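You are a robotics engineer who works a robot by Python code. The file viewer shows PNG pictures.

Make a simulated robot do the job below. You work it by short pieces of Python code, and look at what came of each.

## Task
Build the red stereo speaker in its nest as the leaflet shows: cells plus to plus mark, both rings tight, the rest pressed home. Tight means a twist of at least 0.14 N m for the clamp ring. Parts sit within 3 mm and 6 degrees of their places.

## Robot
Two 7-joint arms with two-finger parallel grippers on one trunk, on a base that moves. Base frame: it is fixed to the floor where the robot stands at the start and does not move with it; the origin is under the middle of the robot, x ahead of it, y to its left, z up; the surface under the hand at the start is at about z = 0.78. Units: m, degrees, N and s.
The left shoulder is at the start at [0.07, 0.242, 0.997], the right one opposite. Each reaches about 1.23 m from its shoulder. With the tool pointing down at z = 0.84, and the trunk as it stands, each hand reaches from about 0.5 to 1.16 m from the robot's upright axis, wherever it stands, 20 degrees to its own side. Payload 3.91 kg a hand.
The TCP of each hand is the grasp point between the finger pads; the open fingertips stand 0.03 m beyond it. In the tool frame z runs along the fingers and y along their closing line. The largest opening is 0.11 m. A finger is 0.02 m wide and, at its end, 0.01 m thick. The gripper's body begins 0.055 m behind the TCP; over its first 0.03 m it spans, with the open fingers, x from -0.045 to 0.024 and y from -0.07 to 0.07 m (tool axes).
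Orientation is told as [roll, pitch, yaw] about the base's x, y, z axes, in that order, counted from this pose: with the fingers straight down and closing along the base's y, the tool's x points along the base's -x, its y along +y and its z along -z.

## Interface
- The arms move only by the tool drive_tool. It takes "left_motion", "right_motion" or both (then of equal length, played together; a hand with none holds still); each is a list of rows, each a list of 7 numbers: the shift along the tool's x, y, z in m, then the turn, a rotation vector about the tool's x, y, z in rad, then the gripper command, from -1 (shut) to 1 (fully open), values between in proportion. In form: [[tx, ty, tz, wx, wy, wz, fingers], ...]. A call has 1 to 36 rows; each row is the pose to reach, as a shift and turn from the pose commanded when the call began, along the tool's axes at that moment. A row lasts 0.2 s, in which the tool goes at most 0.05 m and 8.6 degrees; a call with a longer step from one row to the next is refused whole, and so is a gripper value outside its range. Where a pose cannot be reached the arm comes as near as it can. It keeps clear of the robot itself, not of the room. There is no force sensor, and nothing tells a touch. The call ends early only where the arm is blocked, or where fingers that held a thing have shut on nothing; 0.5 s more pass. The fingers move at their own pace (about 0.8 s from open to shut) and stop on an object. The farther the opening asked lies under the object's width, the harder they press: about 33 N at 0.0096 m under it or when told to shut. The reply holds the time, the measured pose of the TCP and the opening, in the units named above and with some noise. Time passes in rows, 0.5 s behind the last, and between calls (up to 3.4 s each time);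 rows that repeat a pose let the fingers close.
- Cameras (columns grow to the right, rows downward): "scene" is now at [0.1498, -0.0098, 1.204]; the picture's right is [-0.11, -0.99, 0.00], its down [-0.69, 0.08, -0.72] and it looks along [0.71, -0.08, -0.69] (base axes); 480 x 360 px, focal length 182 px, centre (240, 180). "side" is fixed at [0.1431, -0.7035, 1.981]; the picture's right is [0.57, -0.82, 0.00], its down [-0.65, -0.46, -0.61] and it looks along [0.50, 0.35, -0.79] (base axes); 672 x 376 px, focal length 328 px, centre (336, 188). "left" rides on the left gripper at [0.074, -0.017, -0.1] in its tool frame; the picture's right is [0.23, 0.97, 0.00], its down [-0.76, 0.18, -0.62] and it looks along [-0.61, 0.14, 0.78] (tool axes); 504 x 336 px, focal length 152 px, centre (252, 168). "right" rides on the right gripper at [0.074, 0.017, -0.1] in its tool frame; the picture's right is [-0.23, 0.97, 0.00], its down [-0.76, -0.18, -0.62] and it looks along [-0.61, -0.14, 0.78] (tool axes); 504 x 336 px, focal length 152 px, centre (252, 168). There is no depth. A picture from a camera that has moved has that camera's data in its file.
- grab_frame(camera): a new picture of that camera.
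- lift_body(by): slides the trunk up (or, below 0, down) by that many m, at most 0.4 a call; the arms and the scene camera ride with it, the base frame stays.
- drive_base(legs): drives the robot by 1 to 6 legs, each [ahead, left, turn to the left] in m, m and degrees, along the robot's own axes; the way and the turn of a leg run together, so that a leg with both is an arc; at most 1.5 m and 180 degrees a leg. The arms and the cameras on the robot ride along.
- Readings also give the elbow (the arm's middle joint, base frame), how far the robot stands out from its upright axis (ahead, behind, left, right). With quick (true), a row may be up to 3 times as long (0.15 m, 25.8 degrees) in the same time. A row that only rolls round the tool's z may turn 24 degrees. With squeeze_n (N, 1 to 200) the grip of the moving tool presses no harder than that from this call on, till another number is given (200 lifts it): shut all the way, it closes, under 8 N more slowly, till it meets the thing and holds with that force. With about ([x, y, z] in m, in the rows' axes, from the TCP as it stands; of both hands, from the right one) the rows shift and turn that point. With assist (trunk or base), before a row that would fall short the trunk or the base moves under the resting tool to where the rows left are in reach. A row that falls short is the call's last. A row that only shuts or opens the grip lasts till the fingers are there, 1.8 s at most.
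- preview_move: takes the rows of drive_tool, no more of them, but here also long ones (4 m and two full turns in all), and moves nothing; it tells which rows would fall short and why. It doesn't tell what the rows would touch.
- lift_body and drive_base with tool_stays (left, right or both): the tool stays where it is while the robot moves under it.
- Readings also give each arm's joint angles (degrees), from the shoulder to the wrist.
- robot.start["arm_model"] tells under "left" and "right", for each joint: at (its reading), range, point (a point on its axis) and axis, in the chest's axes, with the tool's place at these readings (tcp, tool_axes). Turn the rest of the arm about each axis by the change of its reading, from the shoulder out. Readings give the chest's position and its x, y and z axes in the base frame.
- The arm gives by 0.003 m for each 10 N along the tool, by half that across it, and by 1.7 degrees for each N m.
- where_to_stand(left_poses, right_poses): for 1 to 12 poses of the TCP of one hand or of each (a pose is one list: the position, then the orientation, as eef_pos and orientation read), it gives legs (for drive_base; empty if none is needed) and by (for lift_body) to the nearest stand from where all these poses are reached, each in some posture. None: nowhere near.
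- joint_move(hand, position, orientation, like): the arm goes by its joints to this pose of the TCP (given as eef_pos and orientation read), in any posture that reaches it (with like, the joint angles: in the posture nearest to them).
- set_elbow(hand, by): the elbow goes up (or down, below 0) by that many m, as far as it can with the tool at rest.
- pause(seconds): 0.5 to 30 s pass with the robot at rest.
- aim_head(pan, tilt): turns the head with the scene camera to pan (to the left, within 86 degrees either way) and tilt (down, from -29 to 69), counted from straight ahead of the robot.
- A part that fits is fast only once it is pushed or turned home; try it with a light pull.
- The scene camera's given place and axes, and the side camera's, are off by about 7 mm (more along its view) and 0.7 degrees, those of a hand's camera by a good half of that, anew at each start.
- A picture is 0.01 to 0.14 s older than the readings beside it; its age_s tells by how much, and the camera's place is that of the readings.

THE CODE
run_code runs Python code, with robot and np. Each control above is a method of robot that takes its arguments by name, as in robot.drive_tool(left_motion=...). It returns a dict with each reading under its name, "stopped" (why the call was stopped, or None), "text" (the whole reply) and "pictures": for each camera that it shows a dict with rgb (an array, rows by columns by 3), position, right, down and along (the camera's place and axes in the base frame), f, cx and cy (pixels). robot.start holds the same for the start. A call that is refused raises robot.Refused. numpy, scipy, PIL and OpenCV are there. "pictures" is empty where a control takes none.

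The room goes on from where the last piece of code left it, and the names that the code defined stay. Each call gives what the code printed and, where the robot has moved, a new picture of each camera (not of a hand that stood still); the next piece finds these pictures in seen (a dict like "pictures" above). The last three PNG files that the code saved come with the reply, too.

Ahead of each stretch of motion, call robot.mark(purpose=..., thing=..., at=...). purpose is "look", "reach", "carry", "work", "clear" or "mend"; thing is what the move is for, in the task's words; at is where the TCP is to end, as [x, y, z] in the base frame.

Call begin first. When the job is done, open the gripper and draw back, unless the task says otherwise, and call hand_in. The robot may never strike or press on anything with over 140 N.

Request:
begin()

```text
The code runs in /workdir/runs/start0.
time_s: 0.0
left_eef_pos: [0.7609, 0.3573, 1.0742]
left_orientation: [0.0, 0.0, 0.0]
left_width: 0.11
left_joint angles: [96.8, 53.7, -68.9, 97.6, -82.2, 115.3, -133.6]
left_elbow: [0.415, 0.6603, 1.051]
right_eef_pos: [0.8144, -0.3538, 1.0362]
right_orientation: [-0.1, 0.0, 0.0]
right_width: 0.1099
right_joint angles: [90.7, 49.4, -64.8, 91.8, -89.0, 115.4, -137.4]
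right_elbow: [0.4455, -0.6299, 1.0151]
trunk travel left (down, up): [-0.442, 0.498]
robot x, y, heading: [-0.0027, 0.0012, -0.1]
stands out: [0.881, 0.27, 0.752, 0.727]
chest position: [0.0105, -0.0004, 0.9964]
chest axes: [[1.0, 0.0, -0.0099], [0.0, 1.0, -0.0001], [0.0099, 0.0001, 1.0]]
head pan, tilt: [-6.5, 43.4]
at 0 s; pictures: scene, right, left, side
```

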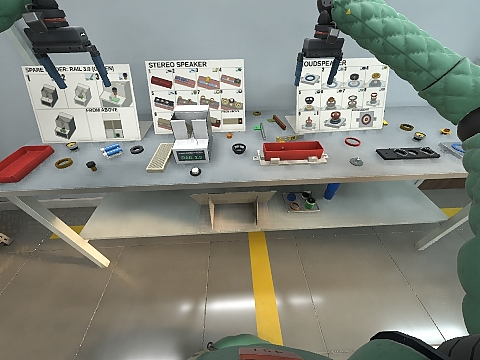

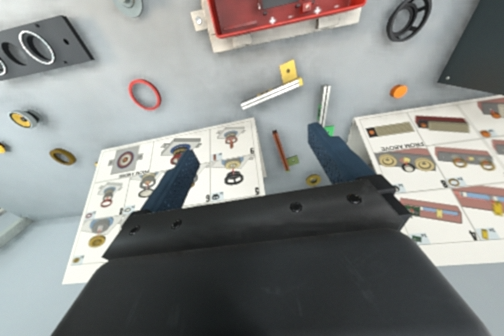

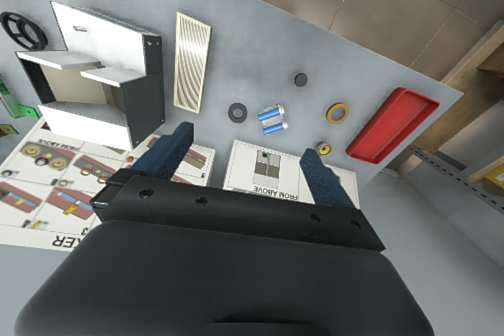

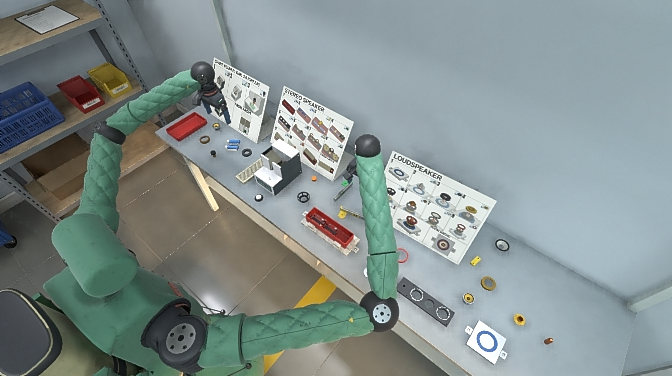

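```python
from PIL import Image
import cv2, os, json
print(robot.start.keys())
print(robot.start['text'])
P=robot.start['pictures']
for k,v in P.items():
    print(k,{a:(b if a!='rgb' else b.shape) for a,b in v.items()})
def up(pic,box=None,s=3,name='a.png'):
    im=pic['rgb'] if isinstance(pic,dict) else pic
    im=Image.fromarray(np.asarray(im).astype(np.uint8))
    if box: im=im.crop(box)
    im=im.resize((int(im.width*s),int(im.height*s)),Image.BICUBIC)
    im.save(name); return im
up(P['scene'],(0,40,480,220),4,'a.png')
up(P['side'],(150,40,600,376),4,'b.png')
print(robot.start['arm_model'])
```

```text
dict_keys(['stopped', 'text', 'time_s', 'left_eef_pos', 'left_orientation', 'left_width', 'left_joint angles', 'left_elbow', 'right_eef_pos', 'right_orientation', 'right_width', 'right_joint angles', 'right_elbow', 'trunk travel left (down, up)', 'robot x, y, heading', 'stands out', 'chest position', 'chest axes', 'head pan, tilt', 'pictures', 'arm_model'])
time_s: 0.0
left_eef_pos: [0.7609, 0.3573, 1.0742]
left_orientation: [0.0, 0.0, 0.0]
left_width: 0.11
left_joint angles: [96.8, 53.7, -68.9, 97.6, -82.2, 115.3, -133.6]
left_elbow: [0.415, 0.6603, 1.051]
right_eef_pos: [0.8144, -0.3538, 1.0362]
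right_orientation: [-0.1, 0.0, 0.0]
right_width: 0.1099
right_joint angles: [90.7, 49.4, -64.8, 91.8, -89.0, 115.4, -137.4]
right_elbow: [0.4455, -0.6299, 1.0151]
trunk travel left (down, up): [-0.442, 0.498]
robot x, y, heading: [-0.0027, 0.0012, -0.1]
stands out: [0.881, 0.27, 0.752, 0.727]
chest position: [0.0105, -0.0004, 0.9964]
chest axes: [[1.0, 0.0, -0.0099], [0.0, 1.0, -0.0001], [0.0099, 0.0001, 1.0]]
head pan, tilt: [-6.5, 43.4]
scene {'position': array([ 0.1498, -0.0098,  1.204 ]), 'right': array([-0.113 , -0.9936,  0.0013]), 'down': array([-0.6902,  0.0776, -0.7194]), 'along': array([ 0.7147, -0.0821, -0.6946]), 'f': 181.7, 'cx': 240.0, 'cy': 180.0, 'age_s': 0.043, 'rgb': (360, 480, 3)}
right {'position': array([ 0.7405, -0.3365,  1.1376]), 'right': array([ 0.2255,  0.9743, -0.0022]), 'down': array([ 0.7629, -0.1752,  0.6224]), 'along': array([ 0.6059, -0.142 , -0.7827]), 'f': 152.1, 'cx': 252.0, 'cy': 168.0, 'age_s': 0.018, 'rgb': (336, 504, 3)}
left {'position': array([0.6872, 0.3422, 1.1752]), 'right': array([-2.274e-01,  9.738e-01,  2.000e-04]), 'down': array([0.762 , 0.1778, 0.6226]), 'along': array([ 0.6063,  0.1418, -0.7825]), 'f': 152.1, 'cx': 252.0, 'cy': 168.0, 'age_s': 0.032, 'rgb': (336, 504, 3)}
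side {'position': array([ 0.1431, -0.7035,  1.981 ]), 'right': array([ 0.5742, -0.8187,  0.    ]), 'down': array([-0.6493, -0.4554, -0.6091]), 'along': array([ 0.4987,  0.3498, -0.7931]), 'f': 328.2, 'cx': 336.0, 'cy': 188.0, 'age_s': 0.083, 'rgb': (376, 672, 3)}
{'left': {'at': [96.85, 53.69, -68.91, 97.65, -82.16, 115.35, -133.58], 'range': [[-66.0, 170.0], [-23.0, 147.0], [-147.0, 147.0], [2.0, 144.0], [-164.0, 164.0], [-115.0, 115.0], [-172.0, 172.0]], 'point': [[0.0601, 0.1557, 0.0014], [0.0601, 0.2424, 0.0014], [0.1554, 0.3731, 0.0138], [0.4037, 0.6576, 0.0596], [0.5269, 0.5799, 0.1349], [0.7356, 0.3576, 0.2841], [0.7366, 0.3576, 0.2291]], 'axis': [[0.0, -1.0, -0.0001], [-0.129, -0.0001, 0.9916], [-0.5872, -0.8058, -0.0765], [0.4079, -0.213, -0.8878], [-0.6147, 0.6549, -0.4396], [0.7244, 0.6893, 0.0138], [-0.0188, -0.0003, 0.9998]], 'slides': [False, False, False, False, False, False, False], 'tcp': [0.7392, 0.3577, 0.0941], 'tool_axes': [[-0.9998, 0.0002, -0.0188], [0.0002, 1.0, 0.0003], [0.0188, 0.0003, -0.9998]]}, 'right': {'at': [90.73, 49.41, -64.78, 91.79, -89.01, 115.39, -137.37], 'range': [[-66.0, 170.0], [-23.0, 147.0], [-147.0, 147.0], [2.0, 144.0], [-164.0, 164.0], [-115.0, 115.0], [-172.0, 172.0]], 'point': [[0.0601, -0.156, 0.0013], [0.0601, -0.2426, 0.0013], [0.1657, -0.3658, 0.0037], [0.4371, -0.6315, 0.0256], [0.5669, -0.5612, 0.0971], [0.7897, -0.3534, 0.2468], [0.7907, -0.3534, 0.1918]], 'axis': [[0.0, -1.0, -0.0001], [0.0227, 0.0001, -0.9997], [0.6505, -0.7594, 0.0146], [-0.344, -0.2774, 0.8971], [0.6564, 0.6121, 0.4409], [-0.6773, 0.7356, -0.0129], [0.0188, -0.0003, -0.9998]], 'slides': [False, False, False, False, False, False, False], 'tcp': [0.7933, -0.3534, 0.0568], 'tool_axes': [[-0.9998, -0.0001, -0.0188], [-0.0001, 1.0, -0.0003], [0.0188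, -0.0003, -0.9998]]}}
at 0 s; pictures: a.png, b.png
```

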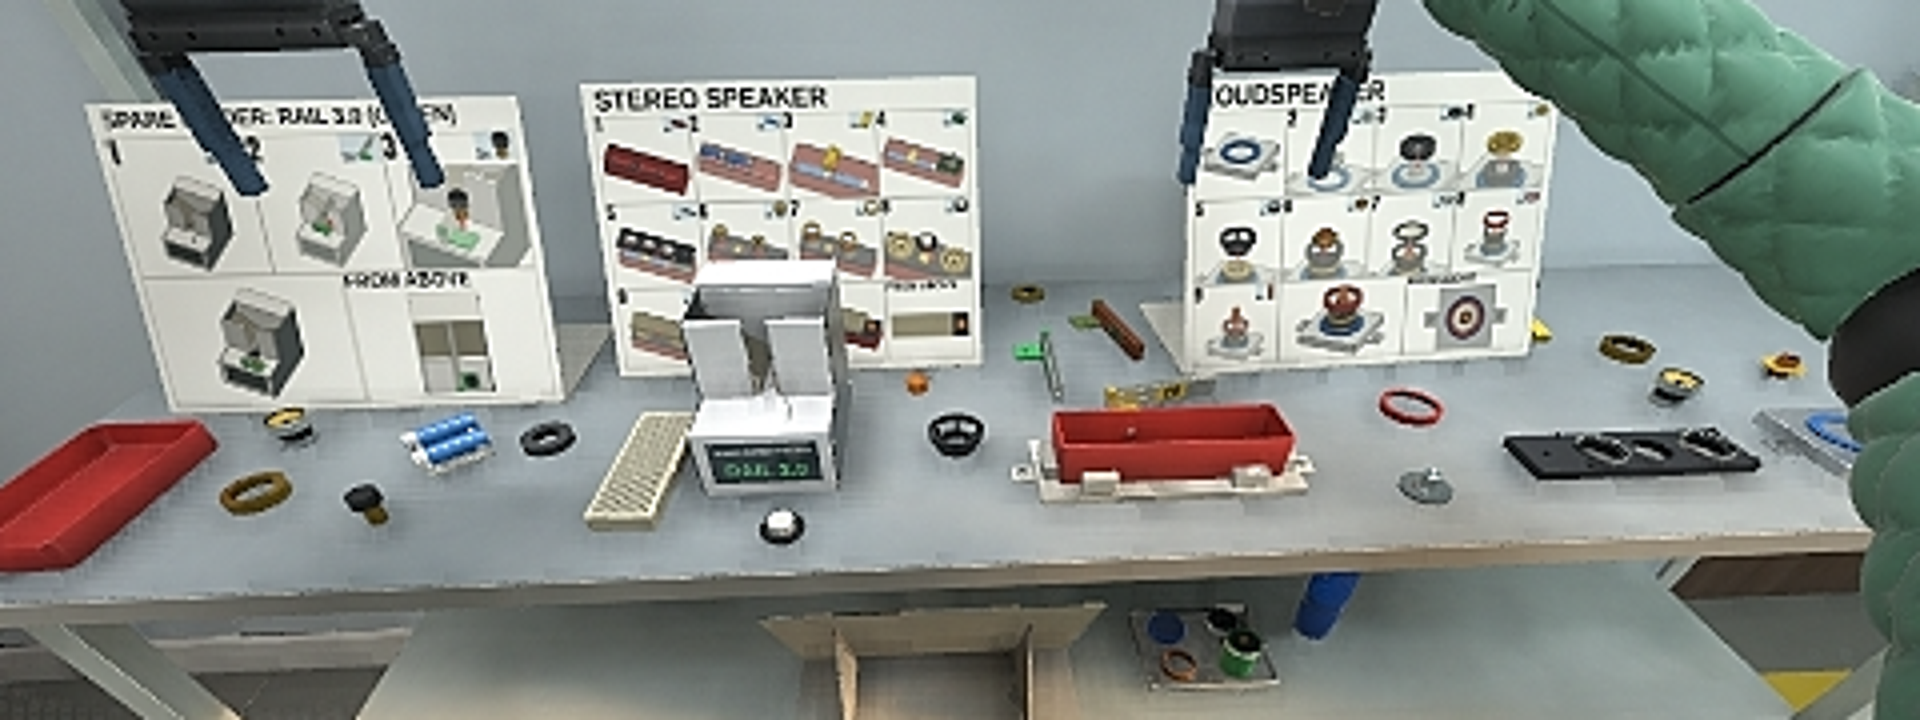

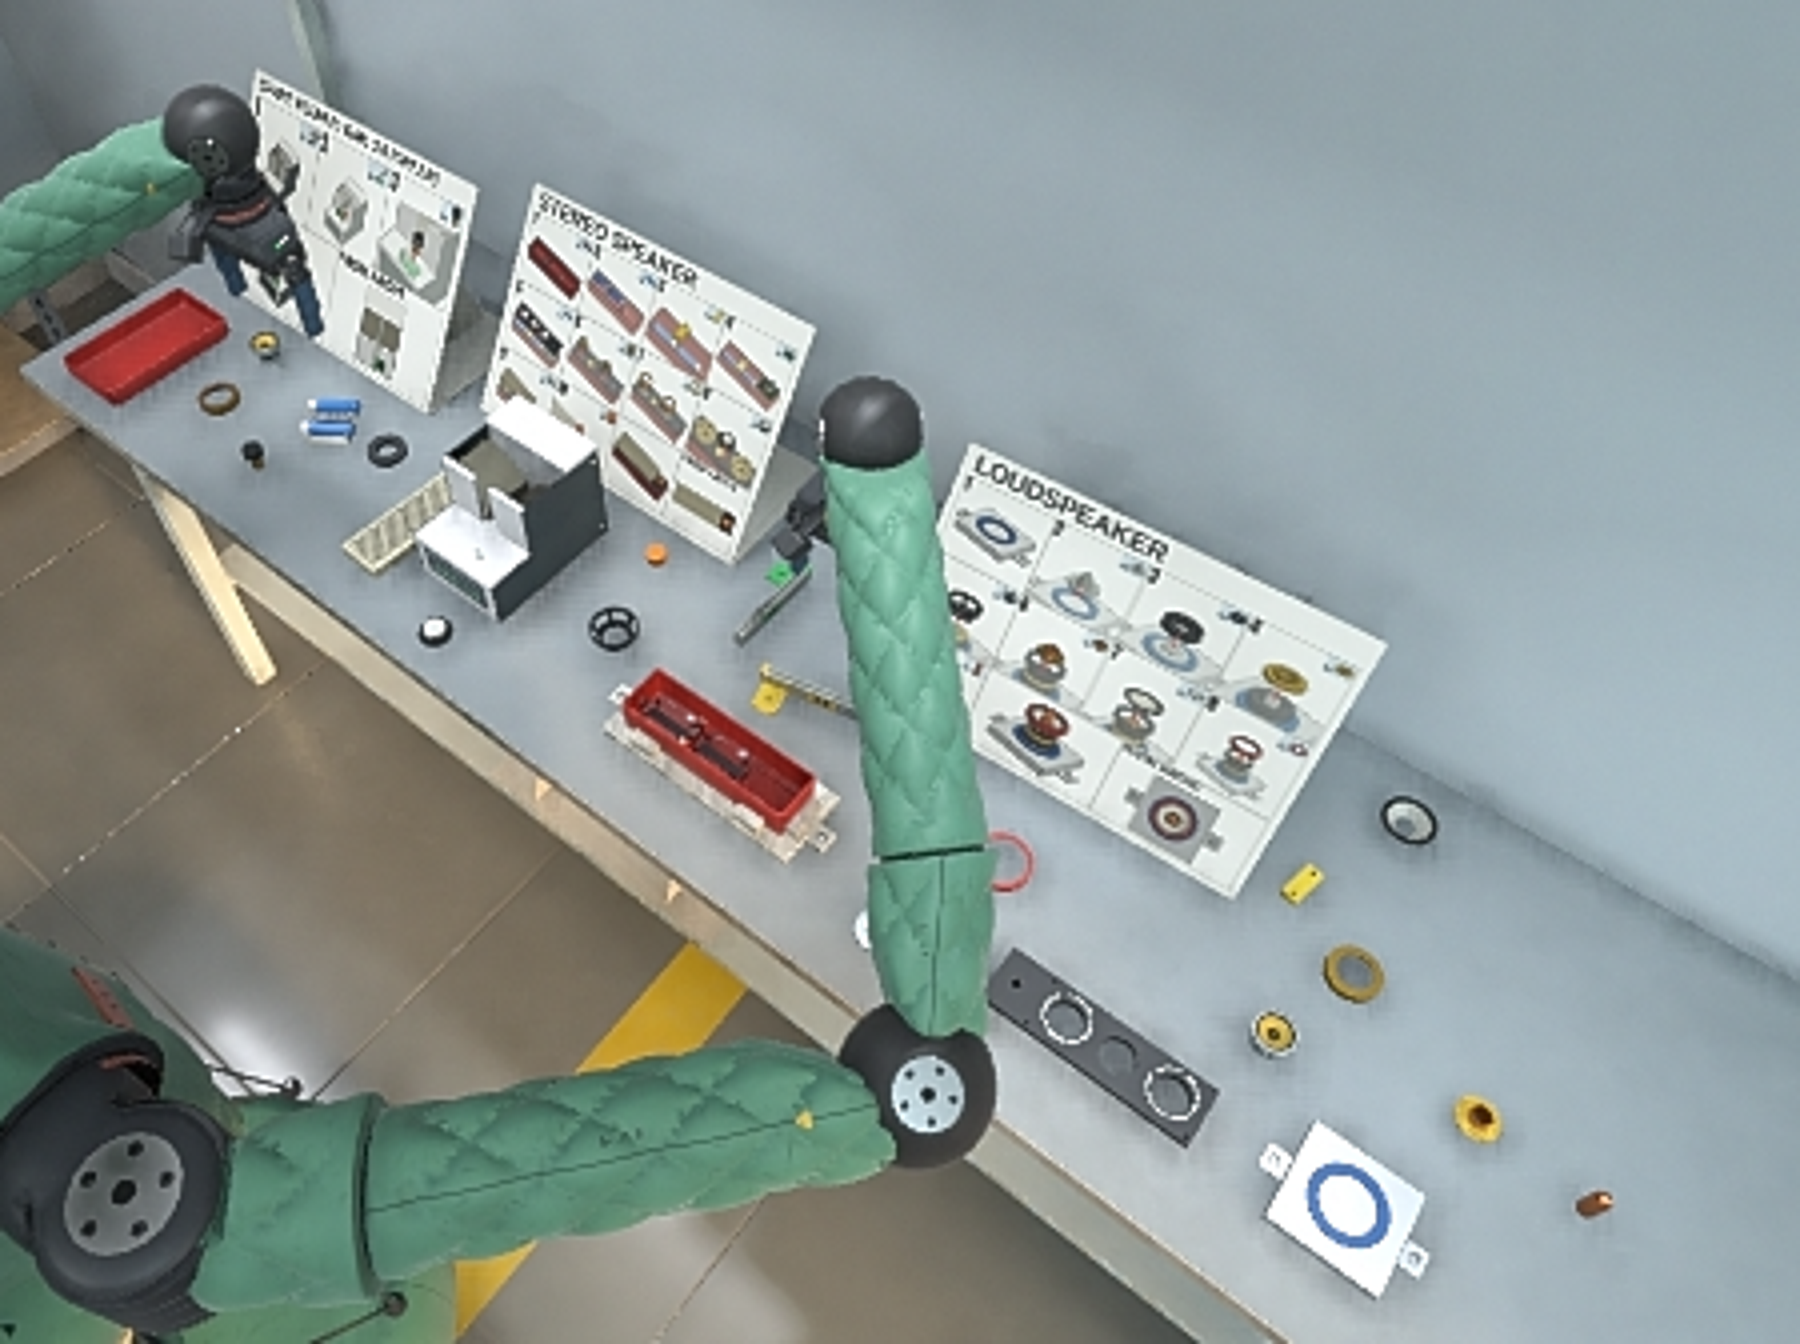

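```python
def grab(cam,n=1):
    acc=None
    for i in range(n):
        r=robot.grab_frame(camera=cam)
        p=r['pictures'][cam]
        a=p['rgb'].astype(np.float32)
        acc=a if acc is None else acc+a
    p=dict(p); p['rgbf']=acc/n; p['rgb']=np.clip(acc/n+0.5,0,255).astype(np.uint8)
    return p
import time
t=time.time()
S0={c:grab(c,8) for c in ['scene','side','left','right']}
print(time.time()-t)
r=robot.grab_frame(camera='scene'); print(r['text']); print(r.keys())
def up(pic,box=None,s=3,name='a.png',rot=0):
    im=pic['rgb'] if isinstance(pic,dict) else pic
    im=Image.fromarray(np.asarray(im).astype(np.uint8))
    if box: im=im.crop(box)
    im=im.resize((int(im.width*s),int(im.height*s)),Image.LANCZOS)
    if rot: im=im.rotate(rot,expand=True)
    if name: im.save(name)
    return im
up(S0['scene'],(140,55,250,140),12,'a.png')
up(S0['side'],(262,80,362,190),11,'b.png')
up(S0['right'],None,3.5,'c.png',180)
```

```text
11.111166715621948
taken
dict_keys(['stopped', 'text', 'taken', 'pictures'])
at 0 s; pictures: a.png, b.png, c.png
```

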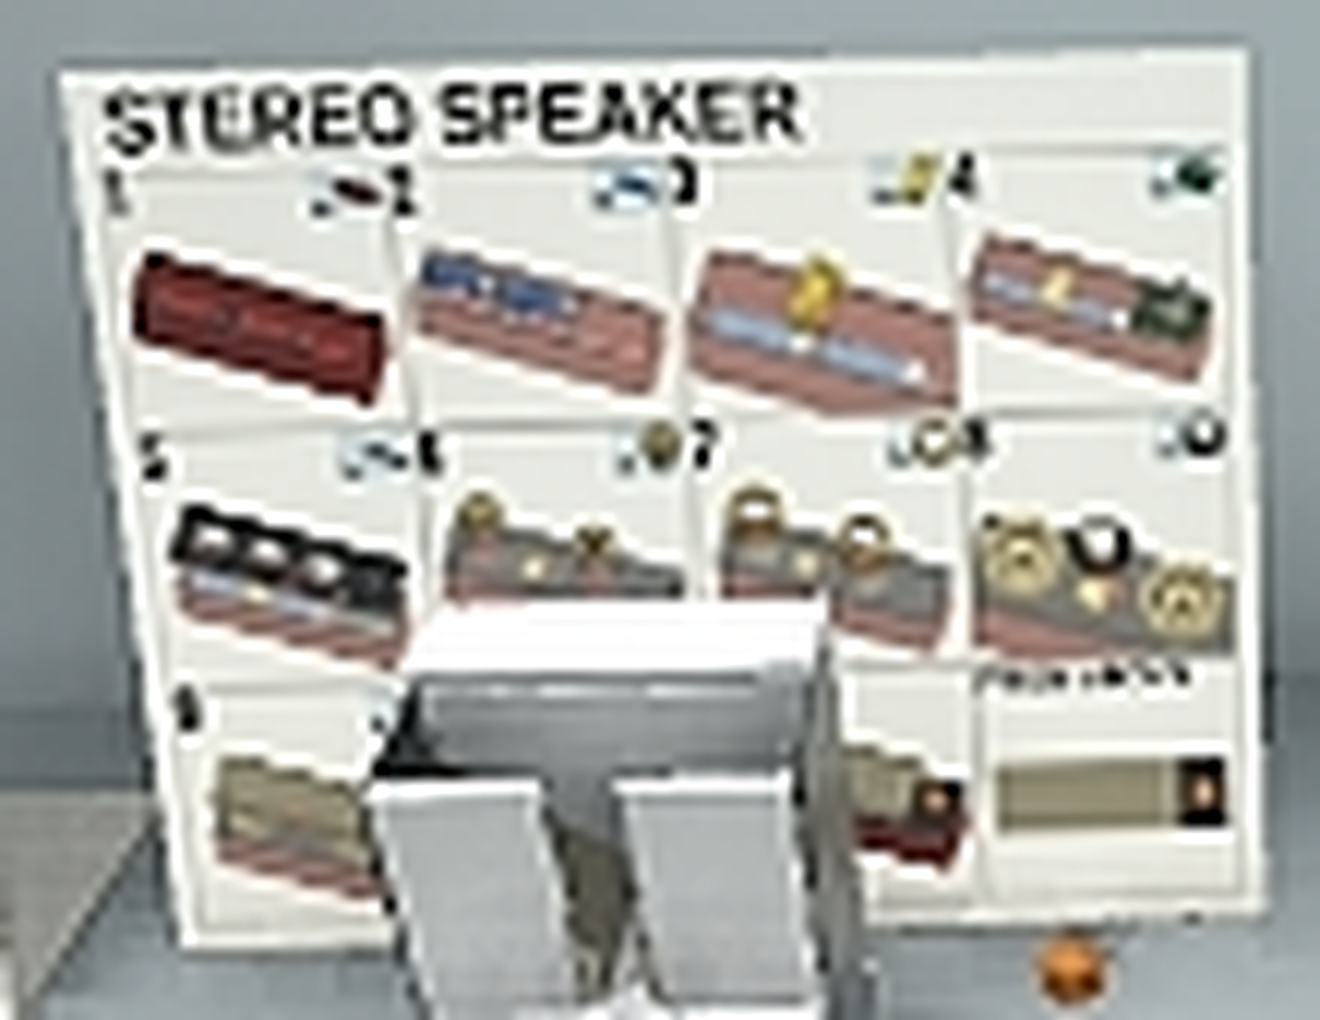

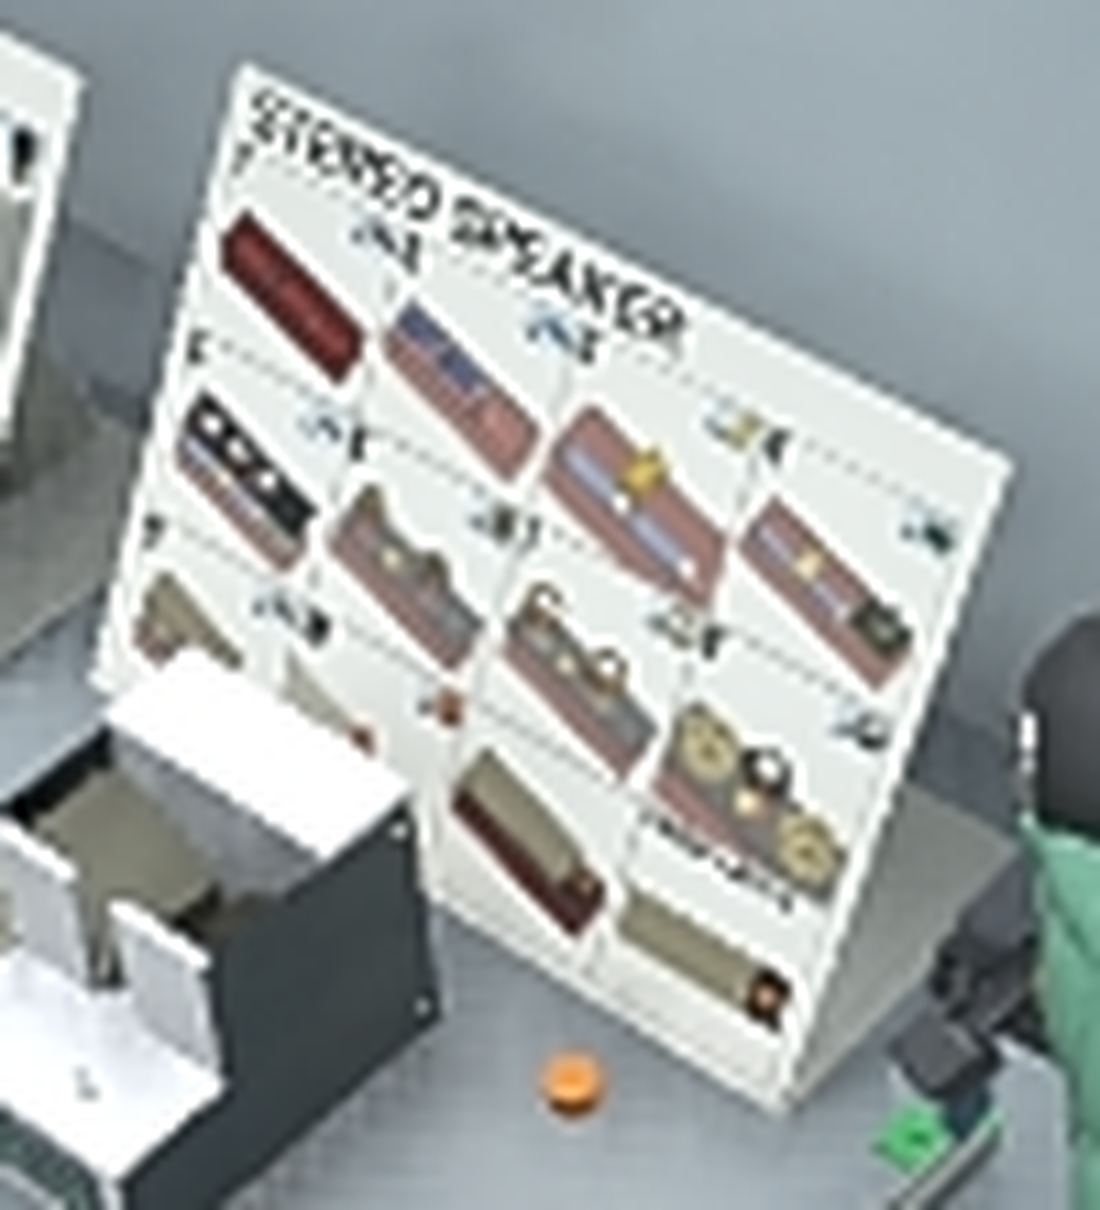

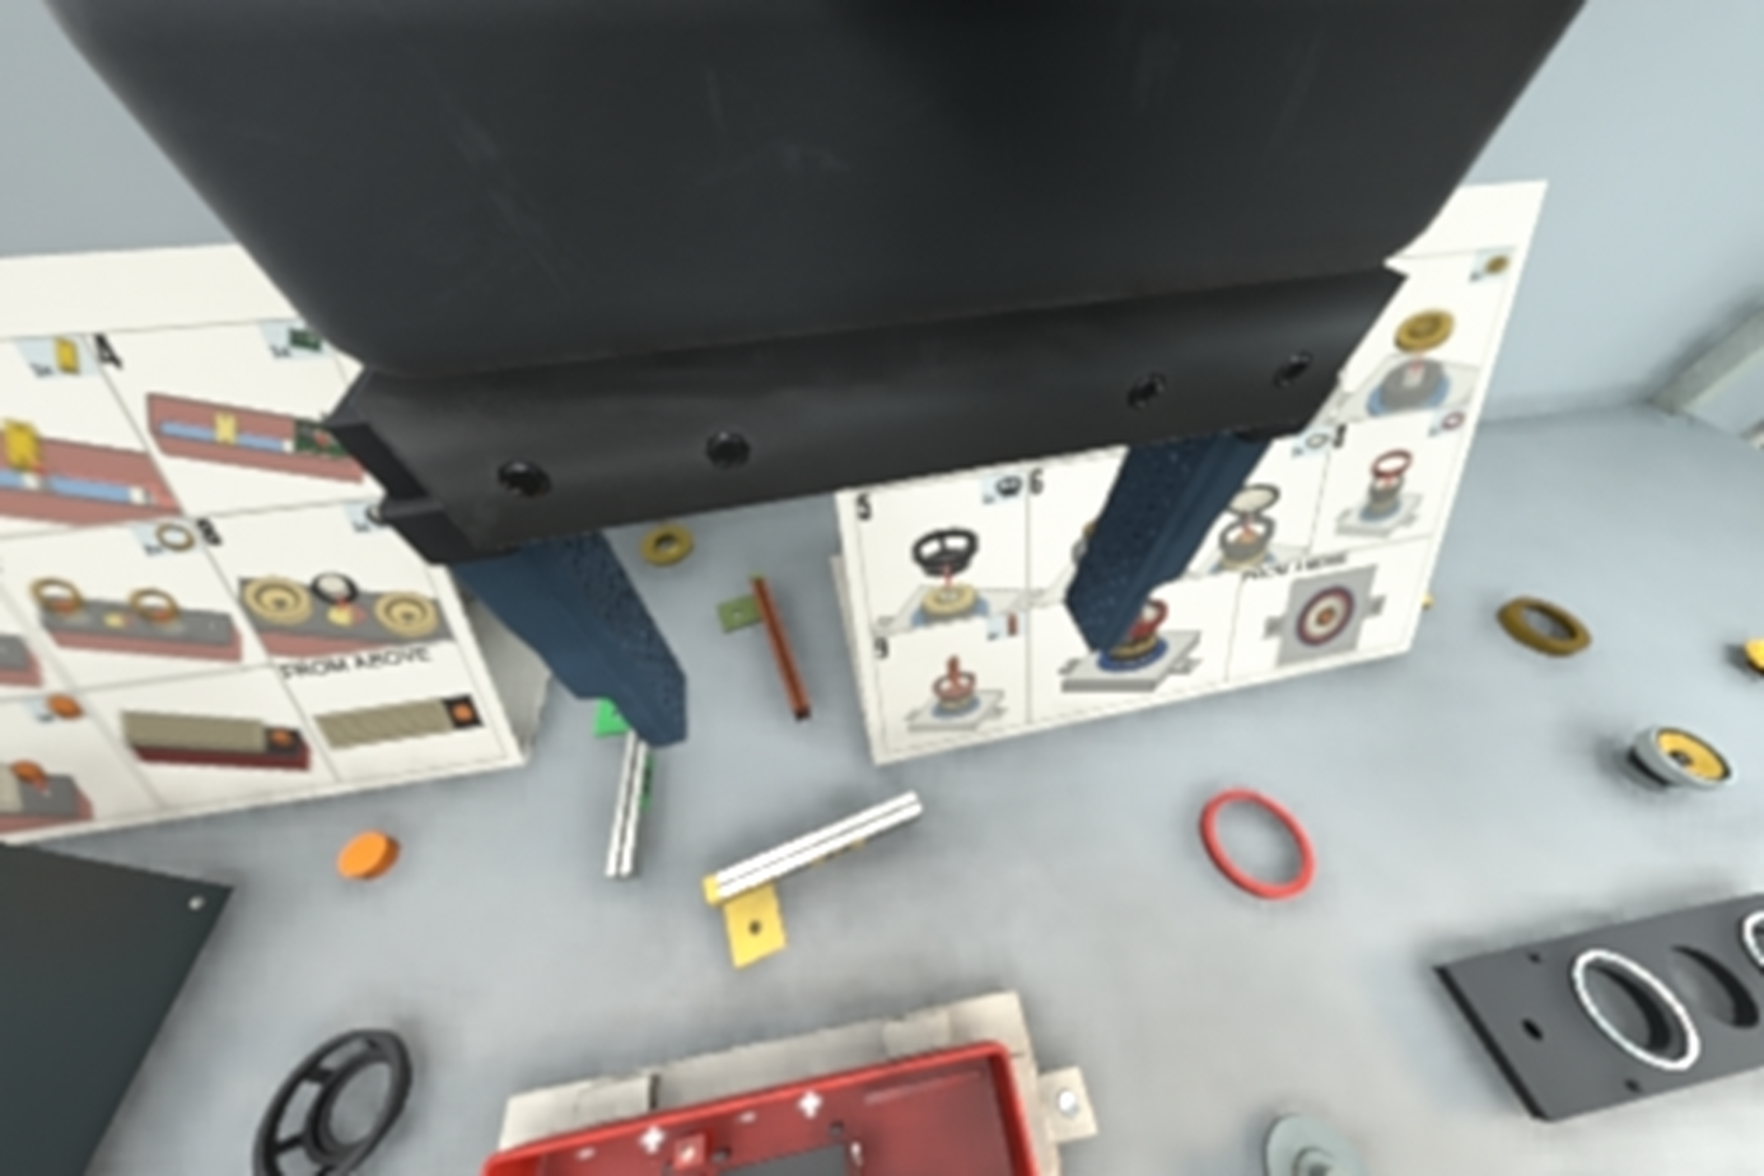

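```python
up(S0['left'],None,3.5,'a.png',180)
up(S0['side'],None,2.8,'b.png')
up(S0['scene'],(240,90,480,230),8,'c.png')
```

```text
at 0 s; pictures: a.png, b.png, c.png
```

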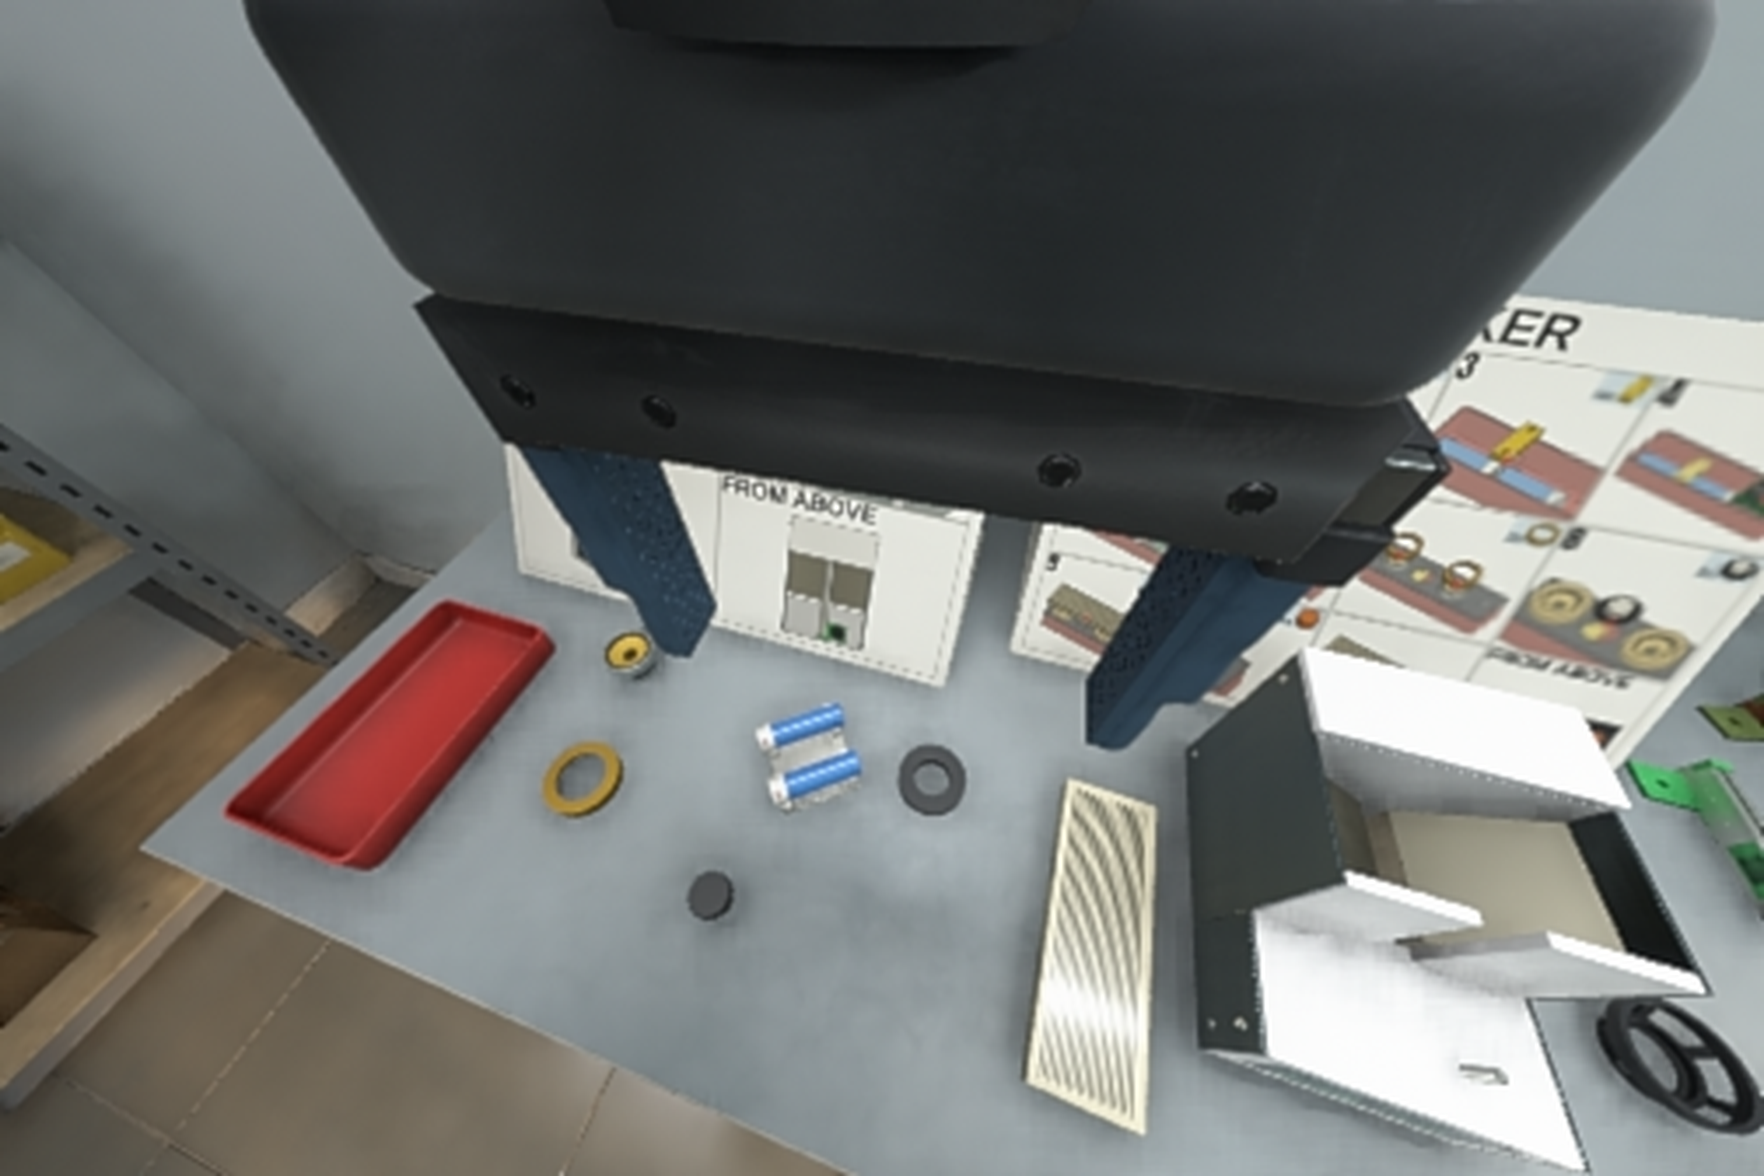

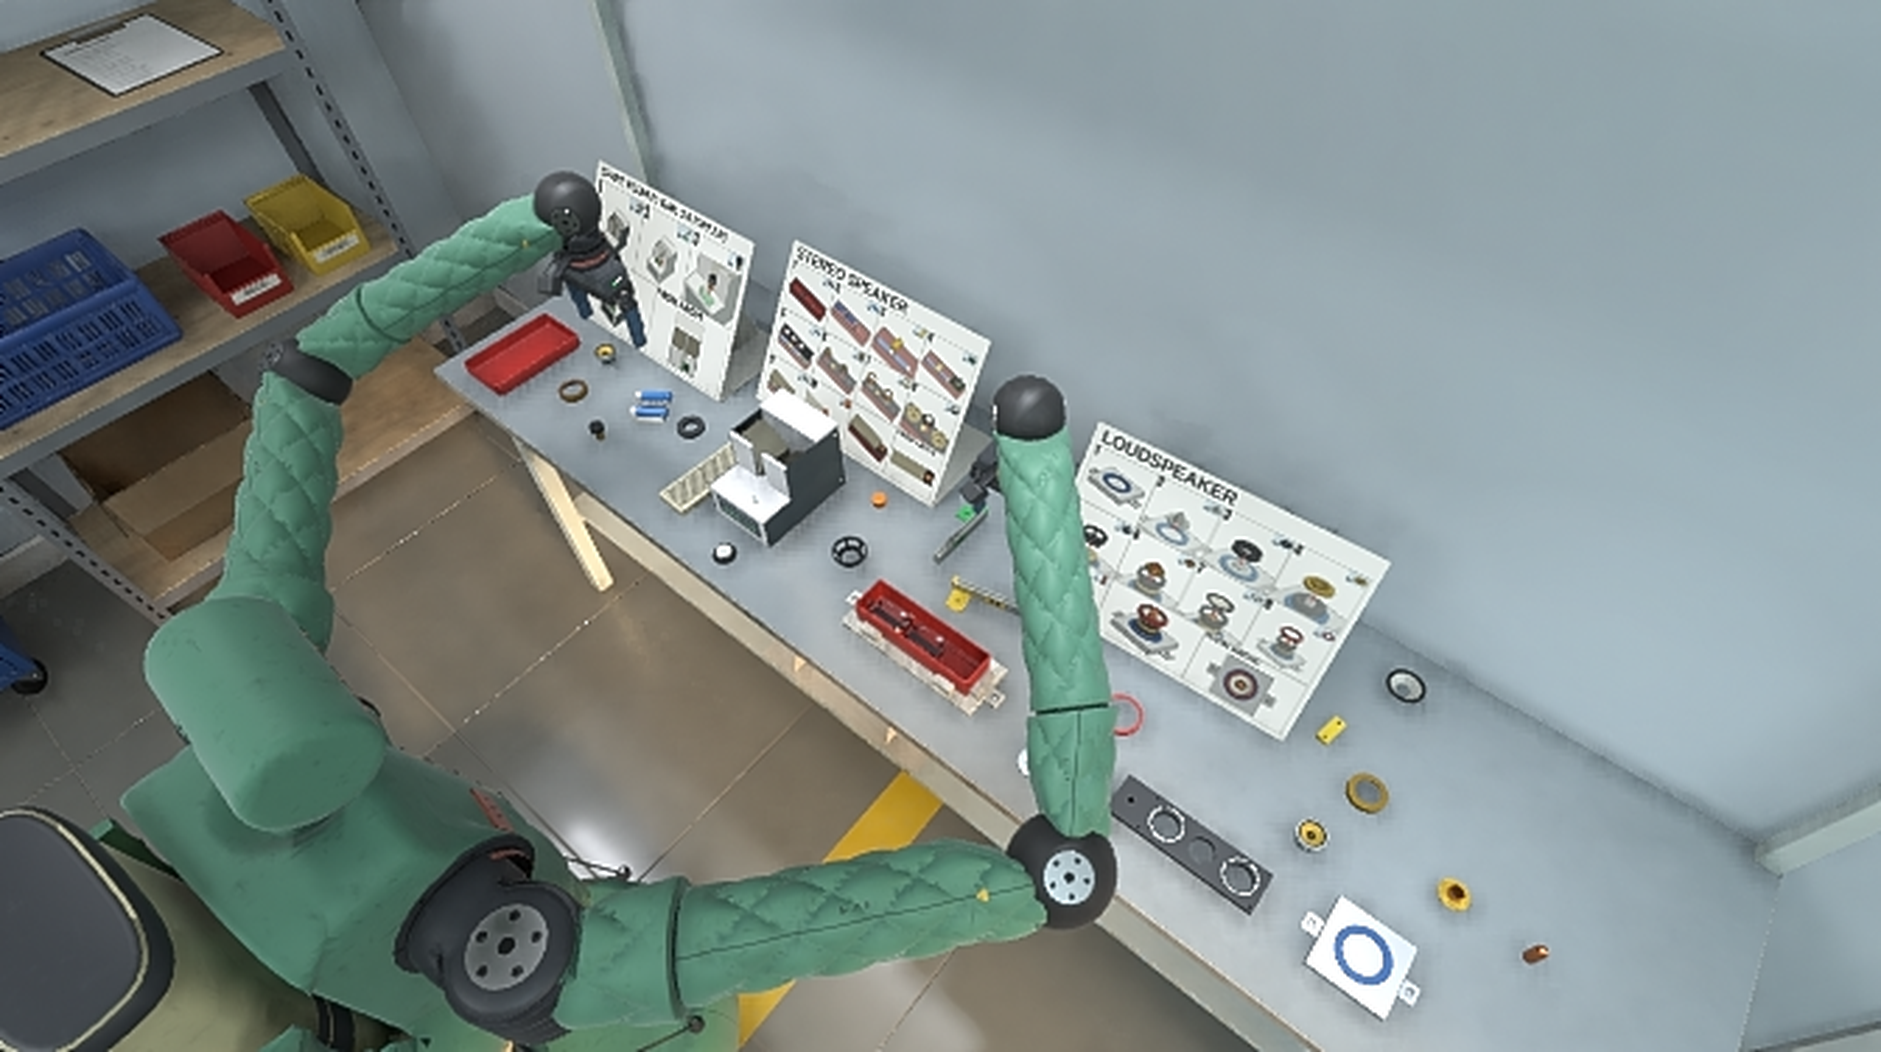

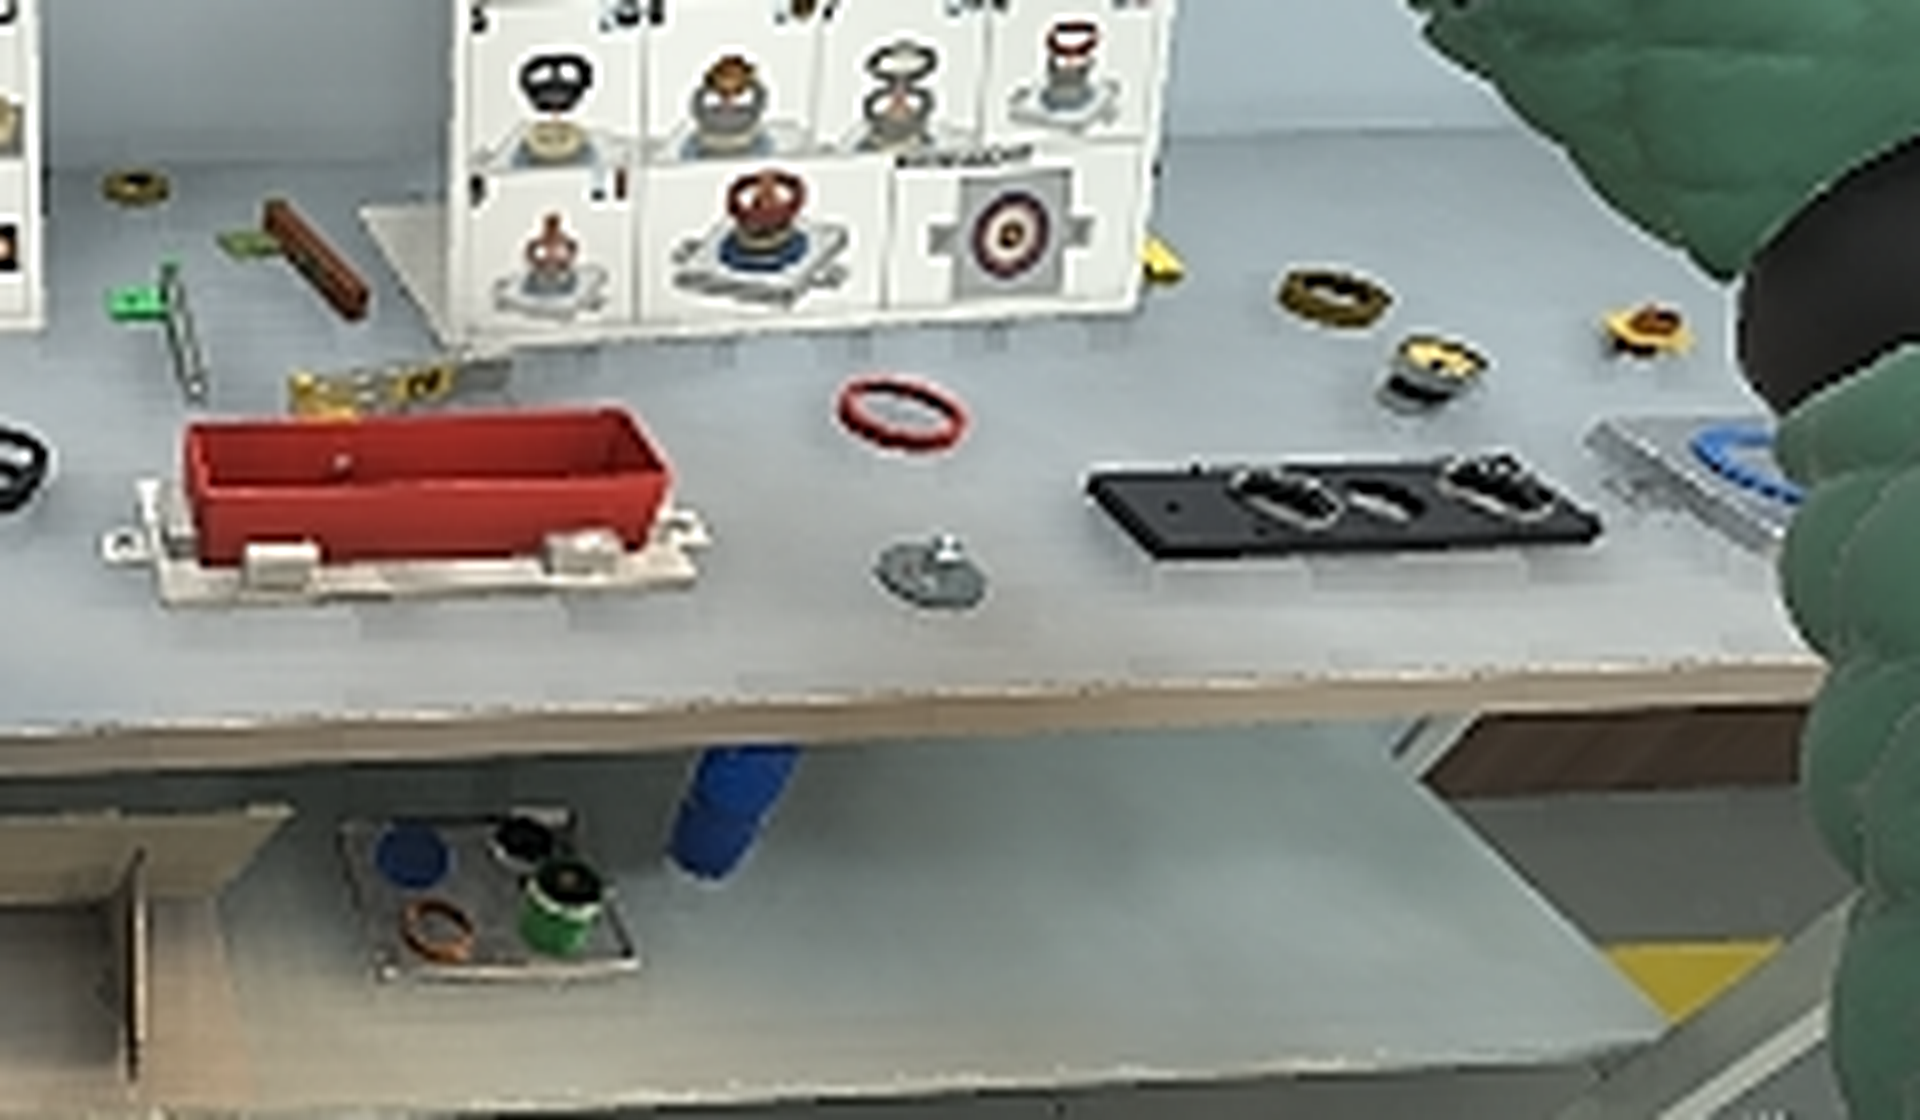

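```python
from scipy.spatial.transform import Rotation as Rot
np.set_printoptions(precision=4,suppress=True,linewidth=150)
def ray(p,u,v):
    d=np.array(p['along'])+np.array(p['right'])*(u-p['cx'])/p['f']+np.array(p['down'])*(v-p['cy'])/p['f']
    return np.array(p['position']),d/np.linalg.norm(d)
def onz(p,u,v,z):
    o,d=ray(p,u,v); return o+d*(z-o[2])/d[2]
def proj(p,X):
    X=np.asarray(X,float)-np.array(p['position'])
    z=X@np.array(p['along'])
    return np.stack([p['cx']+p['f']*(X@np.array(p['right']))/z,p['cy']+p['f']*(X@np.array(p['down']))/z],-1)
def tri(*obs):
    A=np.zeros((3,3));b=np.zeros(3);R=[]
    for p,u,v in obs:
        o,d=ray(p,u,v);M=np.eye(3)-np.outer(d,d);A+=M;b+=M@o;R.append((o,M))
    X=np.linalg.solve(A,b)
    return X,np.array([np.linalg.norm(M@(X-o)) for o,M in R])
sc,sd,lf,rt=S0['scene'],S0['side'],S0['left'],S0['right']
def H(x,y,s=3.5): return 504-x/s,336-y/s
print('knob',tri((sc,229.3,135.5),(sd,314,178.3),(rt,*H(366,855))))
print('ringL',tri((sc,64,163),(sd,204.8,139.6),(lf,*H(582,778))))
print('driverL',tri((sc,72.5,144.5),(sd,216,126),(lf,*H(628,653))))
print('ringR',tri((sc,406.5,127),(sd,488.5,283.2),(rt,*H(1543,624))))
print('driverR',tri((sc,420,134.7),(sd,468.5,298.3),(rt,*H(1688,755))))
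print('redring',tri((sc,352.7,141.5),(rt,*H(1257,843))))
print('tweeter',tri((sc,195.3,170.5),(sd,258.7,197.3)))
print('strap',onz(sd,475.5,260.7,0.785))
print('cells',onz(lf,*H(802,727),0.80),onz(lf,*H(815,778),0.80),onz(sd,233.5,141.8,0.8),onz(sd,231.5,147.3,0.8))
print('grille',[onz(lf,*H(*q),0.79) for q in [(1069,780),(1157,805),(1144,1133),(1027,1080)]])
print('baffle',[onz(sd,q[0]/4+150,q[1]/4+40,0.79) for q in [(1015,949),(1218,1093),(1187,1145),(985,998)]])
print('housing',[tri((sd,a[0]/4+150,a[1]/4+40),(sc,b[0]/8+240,b[1]/8+90)) for a,b in [((657,668),(186,425)),((816,773),(622,410)),((781,820),(672,472)),((622,710),(195,488))]])
print('table',[onz(sd,*q,0.78) for q in [(155.5,132),(470,376),(635,312),(622,376),(190,110)]])
print('leaflets',[onz(sd,q[0]/2.8,q[1]/2.8,0.78) for q in [(720,398),(932,503),(1283,739)]])
print('leaflet top',tri((sd,284.3,85.8),(sc,145,61)),tri((sd,353.8,122),(sc,244,59)))
print('feeder',tri((sd,262+108/11,80+720/11),(lf,*H(1325,733))),tri((sd,262+322/11,80+862/11),(lf,*H(1630,807))))
```

```text
knob (array([ 0.8879, -0.0469,  0.7748]), array([0.0019, 0.0057, 0.0043]))
ringL (array([0.775 , 0.5993, 0.7594]), array([0.0052, 0.0081, 0.0034]))
driverL (array([0.8742, 0.6093, 0.779 ]), array([0.0043, 0.0065, 0.0024]))
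ringR (array([ 0.8583, -0.9033,  0.7837]), array([0.0062, 0.0026, 0.0054]))
driverR (array([ 0.7499, -0.8597,  0.806 ]), array([0.0059, 0.0034, 0.0045]))
redring (array([ 0.7692, -0.5758,  0.7815]), array([0.0056, 0.0056]))
tweeter (array([0.6611, 0.0921, 0.7693]), array([0.0033, 0.0033]))
strap [ 0.915  -0.8312  0.785 ]
cells [0.8354 0.4382 0.8   ] [0.8014 0.4172 0.8   ] [0.8289 0.4144 0.8   ] [0.7955 0.3942 0.8   ]
grille [array([0.8445, 0.2411, 0.79  ]), array([0.8408, 0.181 , 0.79  ]), array([0.6704, 0.2013, 0.79  ]), array([0.677 , 0.2606, 0.79  ])]
baffle [array([ 0.6905, -0.6327,  0.79  ]), array([ 0.6753, -0.8424,  0.79  ]), array([ 0.6185, -0.8377,  0.79  ]), array([ 0.6325, -0.6323,  0.79  ])]
housing [(array([ 0.7402, -0.17  ,  0.8162]), array([0.0027, 0.0027])), (array([ 0.7273, -0.3824,  0.8195]), array([0.0007, 0.0007])), (array([ 0.6658, -0.3812,  0.8218]), array([0.0045, 0.0045])), (array([ 0.6825, -0.1664,  0.8146]), array([0.0086, 0.0086]))]
table [array([0.6549, 0.8262, 0.78  ]), array([ 0.523 , -0.9615,  0.78  ]), array([ 1.0545, -1.3703,  0.78  ]), array([ 0.8026, -1.3603,  0.78  ]), array([0.8796, 0.8196, 0.78  ])]
leaflets [array([0.9089, 0.3315, 0.78  ]), array([ 0.9304, -0.1332,  0.78  ]), array([ 0.8661, -0.7812,  0.78  ])]
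leaflet top (array([1.1149, 0.2897, 1.0237]), array([0.0061, 0.0061])) (array([ 1.0828, -0.1365,  1.0299]), array([0.0036, 0.0036]))
feeder (array([0.8469, 0.1464, 0.9146]), array([0.001, 0.001])) (array([0.8363, 0.0214, 0.9174]), array([0.0024, 0.0024]))
at 0 s; pictures: none, as the robot has not moved
```

```python
for i in range(5):
    r=robot.grab_frame(camera='left'); p=r['pictures']['left']; print(p['position'],p['right'],p['down'],p['along'],p['age_s'], r['taken'])
for i in range(3):
    p=robot.grab_frame(camera='scene')['pictures']['scene']; print(p['position'],p['right'],p['down'],p['along'],p['age_s'])
R0=np.diag([-1.,1,-1])
def Rof(o): return Rot.from_euler('xyz',o,degrees=True).as_matrix()@R0
def oof(R): return Rot.from_matrix(R@R0.T).as_euler('xyz',degrees=True)
for h in ['left','right']:
    p=robot.start['pictures'][h]; R=Rof(robot.start[h+'_orientation'])
    print(h,R.T@(p['position']-robot.start[h+'_eef_pos']),R.T@p['right'],R.T@p['down'],R.T@p['along'])
print(robot.where_to_stand(left_poses=[[0.82,0.42,0.82,0,0,125],[0.70,-0.28,0.83,0,0,-94],[0.87,0.6,0.82,0,0,0]],right_poses=[[0.915,-0.83,0.812,0,0,0],[0.86,-0.9,0.812,0,0,0],[0.7,-0.25,0.83,0,0,86]])['text'])
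print([m for m in dir(robot) if not m.startswith('_')])
up(S0['right'],(170,0,390,70),8,'a.png',180)
up(S0['left'],(215,70,360,170),11,'b.png',180)
up(S0['side'],(295,200,365,260),18,'c.png')
```

```text
[0.6872 0.3422 1.1752] [-0.2274  0.9738  0.0002] [0.762  0.1778 0.6226] [ 0.6063  0.1418 -0.7825] 0.032 
[0.6872 0.3422 1.1752] [-0.2274  0.9738  0.0002] [0.762  0.1778 0.6226] [ 0.6063  0.1418 -0.7825] 0.032 
[0.6872 0.3422 1.1752] [-0.2274  0.9738  0.0002] [0.762  0.1778 0.6226] [ 0.6063  0.1418 -0.7825] 0.032 
[0.6872 0.3422 1.1752] [-0.2274  0.9738  0.0002] [0.762  0.1778 0.6226] [ 0.6063  0.1418 -0.7825] 0.032 
[0.6872 0.3422 1.1752] [-0.2274  0.9738  0.0002] [0.762  0.1778 0.6226] [ 0.6063  0.1418 -0.7825] 0.032 
[ 0.1498 -0.0098  1.204 ] [-0.113  -0.9936  0.0013] [-0.6902  0.0776 -0.7194] [ 0.7147 -0.0821 -0.6946] 0.043
[ 0.1498 -0.0098  1.204 ] [-0.113  -0.9936  0.0013] [-0.6902  0.0776 -0.7194] [ 0.7147 -0.0821 -0.6946] 0.043
[ 0.1498 -0.0098  1.204 ] [-0.113  -0.9936  0.0013] [-0.6902  0.0776 -0.7194] [ 0.7147 -0.0821 -0.6946] 0.043
left [ 0.0737 -0.0151 -0.101 ] [ 0.2274  0.9738 -0.0002] [-0.762   0.1778 -0.6226] [-0.6063  0.1418  0.7825]
right [ 0.0739  0.0171 -0.1014] [-0.2255  0.9743  0.0005] [-0.7629 -0.1763 -0.6221] [-0.6059 -0.1406  0.7829]
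legs: [[0.15, -0.15, 0.0]]
by: 0.0
['Refused', 'start']
at 0 s; pictures: scene, side, a.png, b.png, c.png
```

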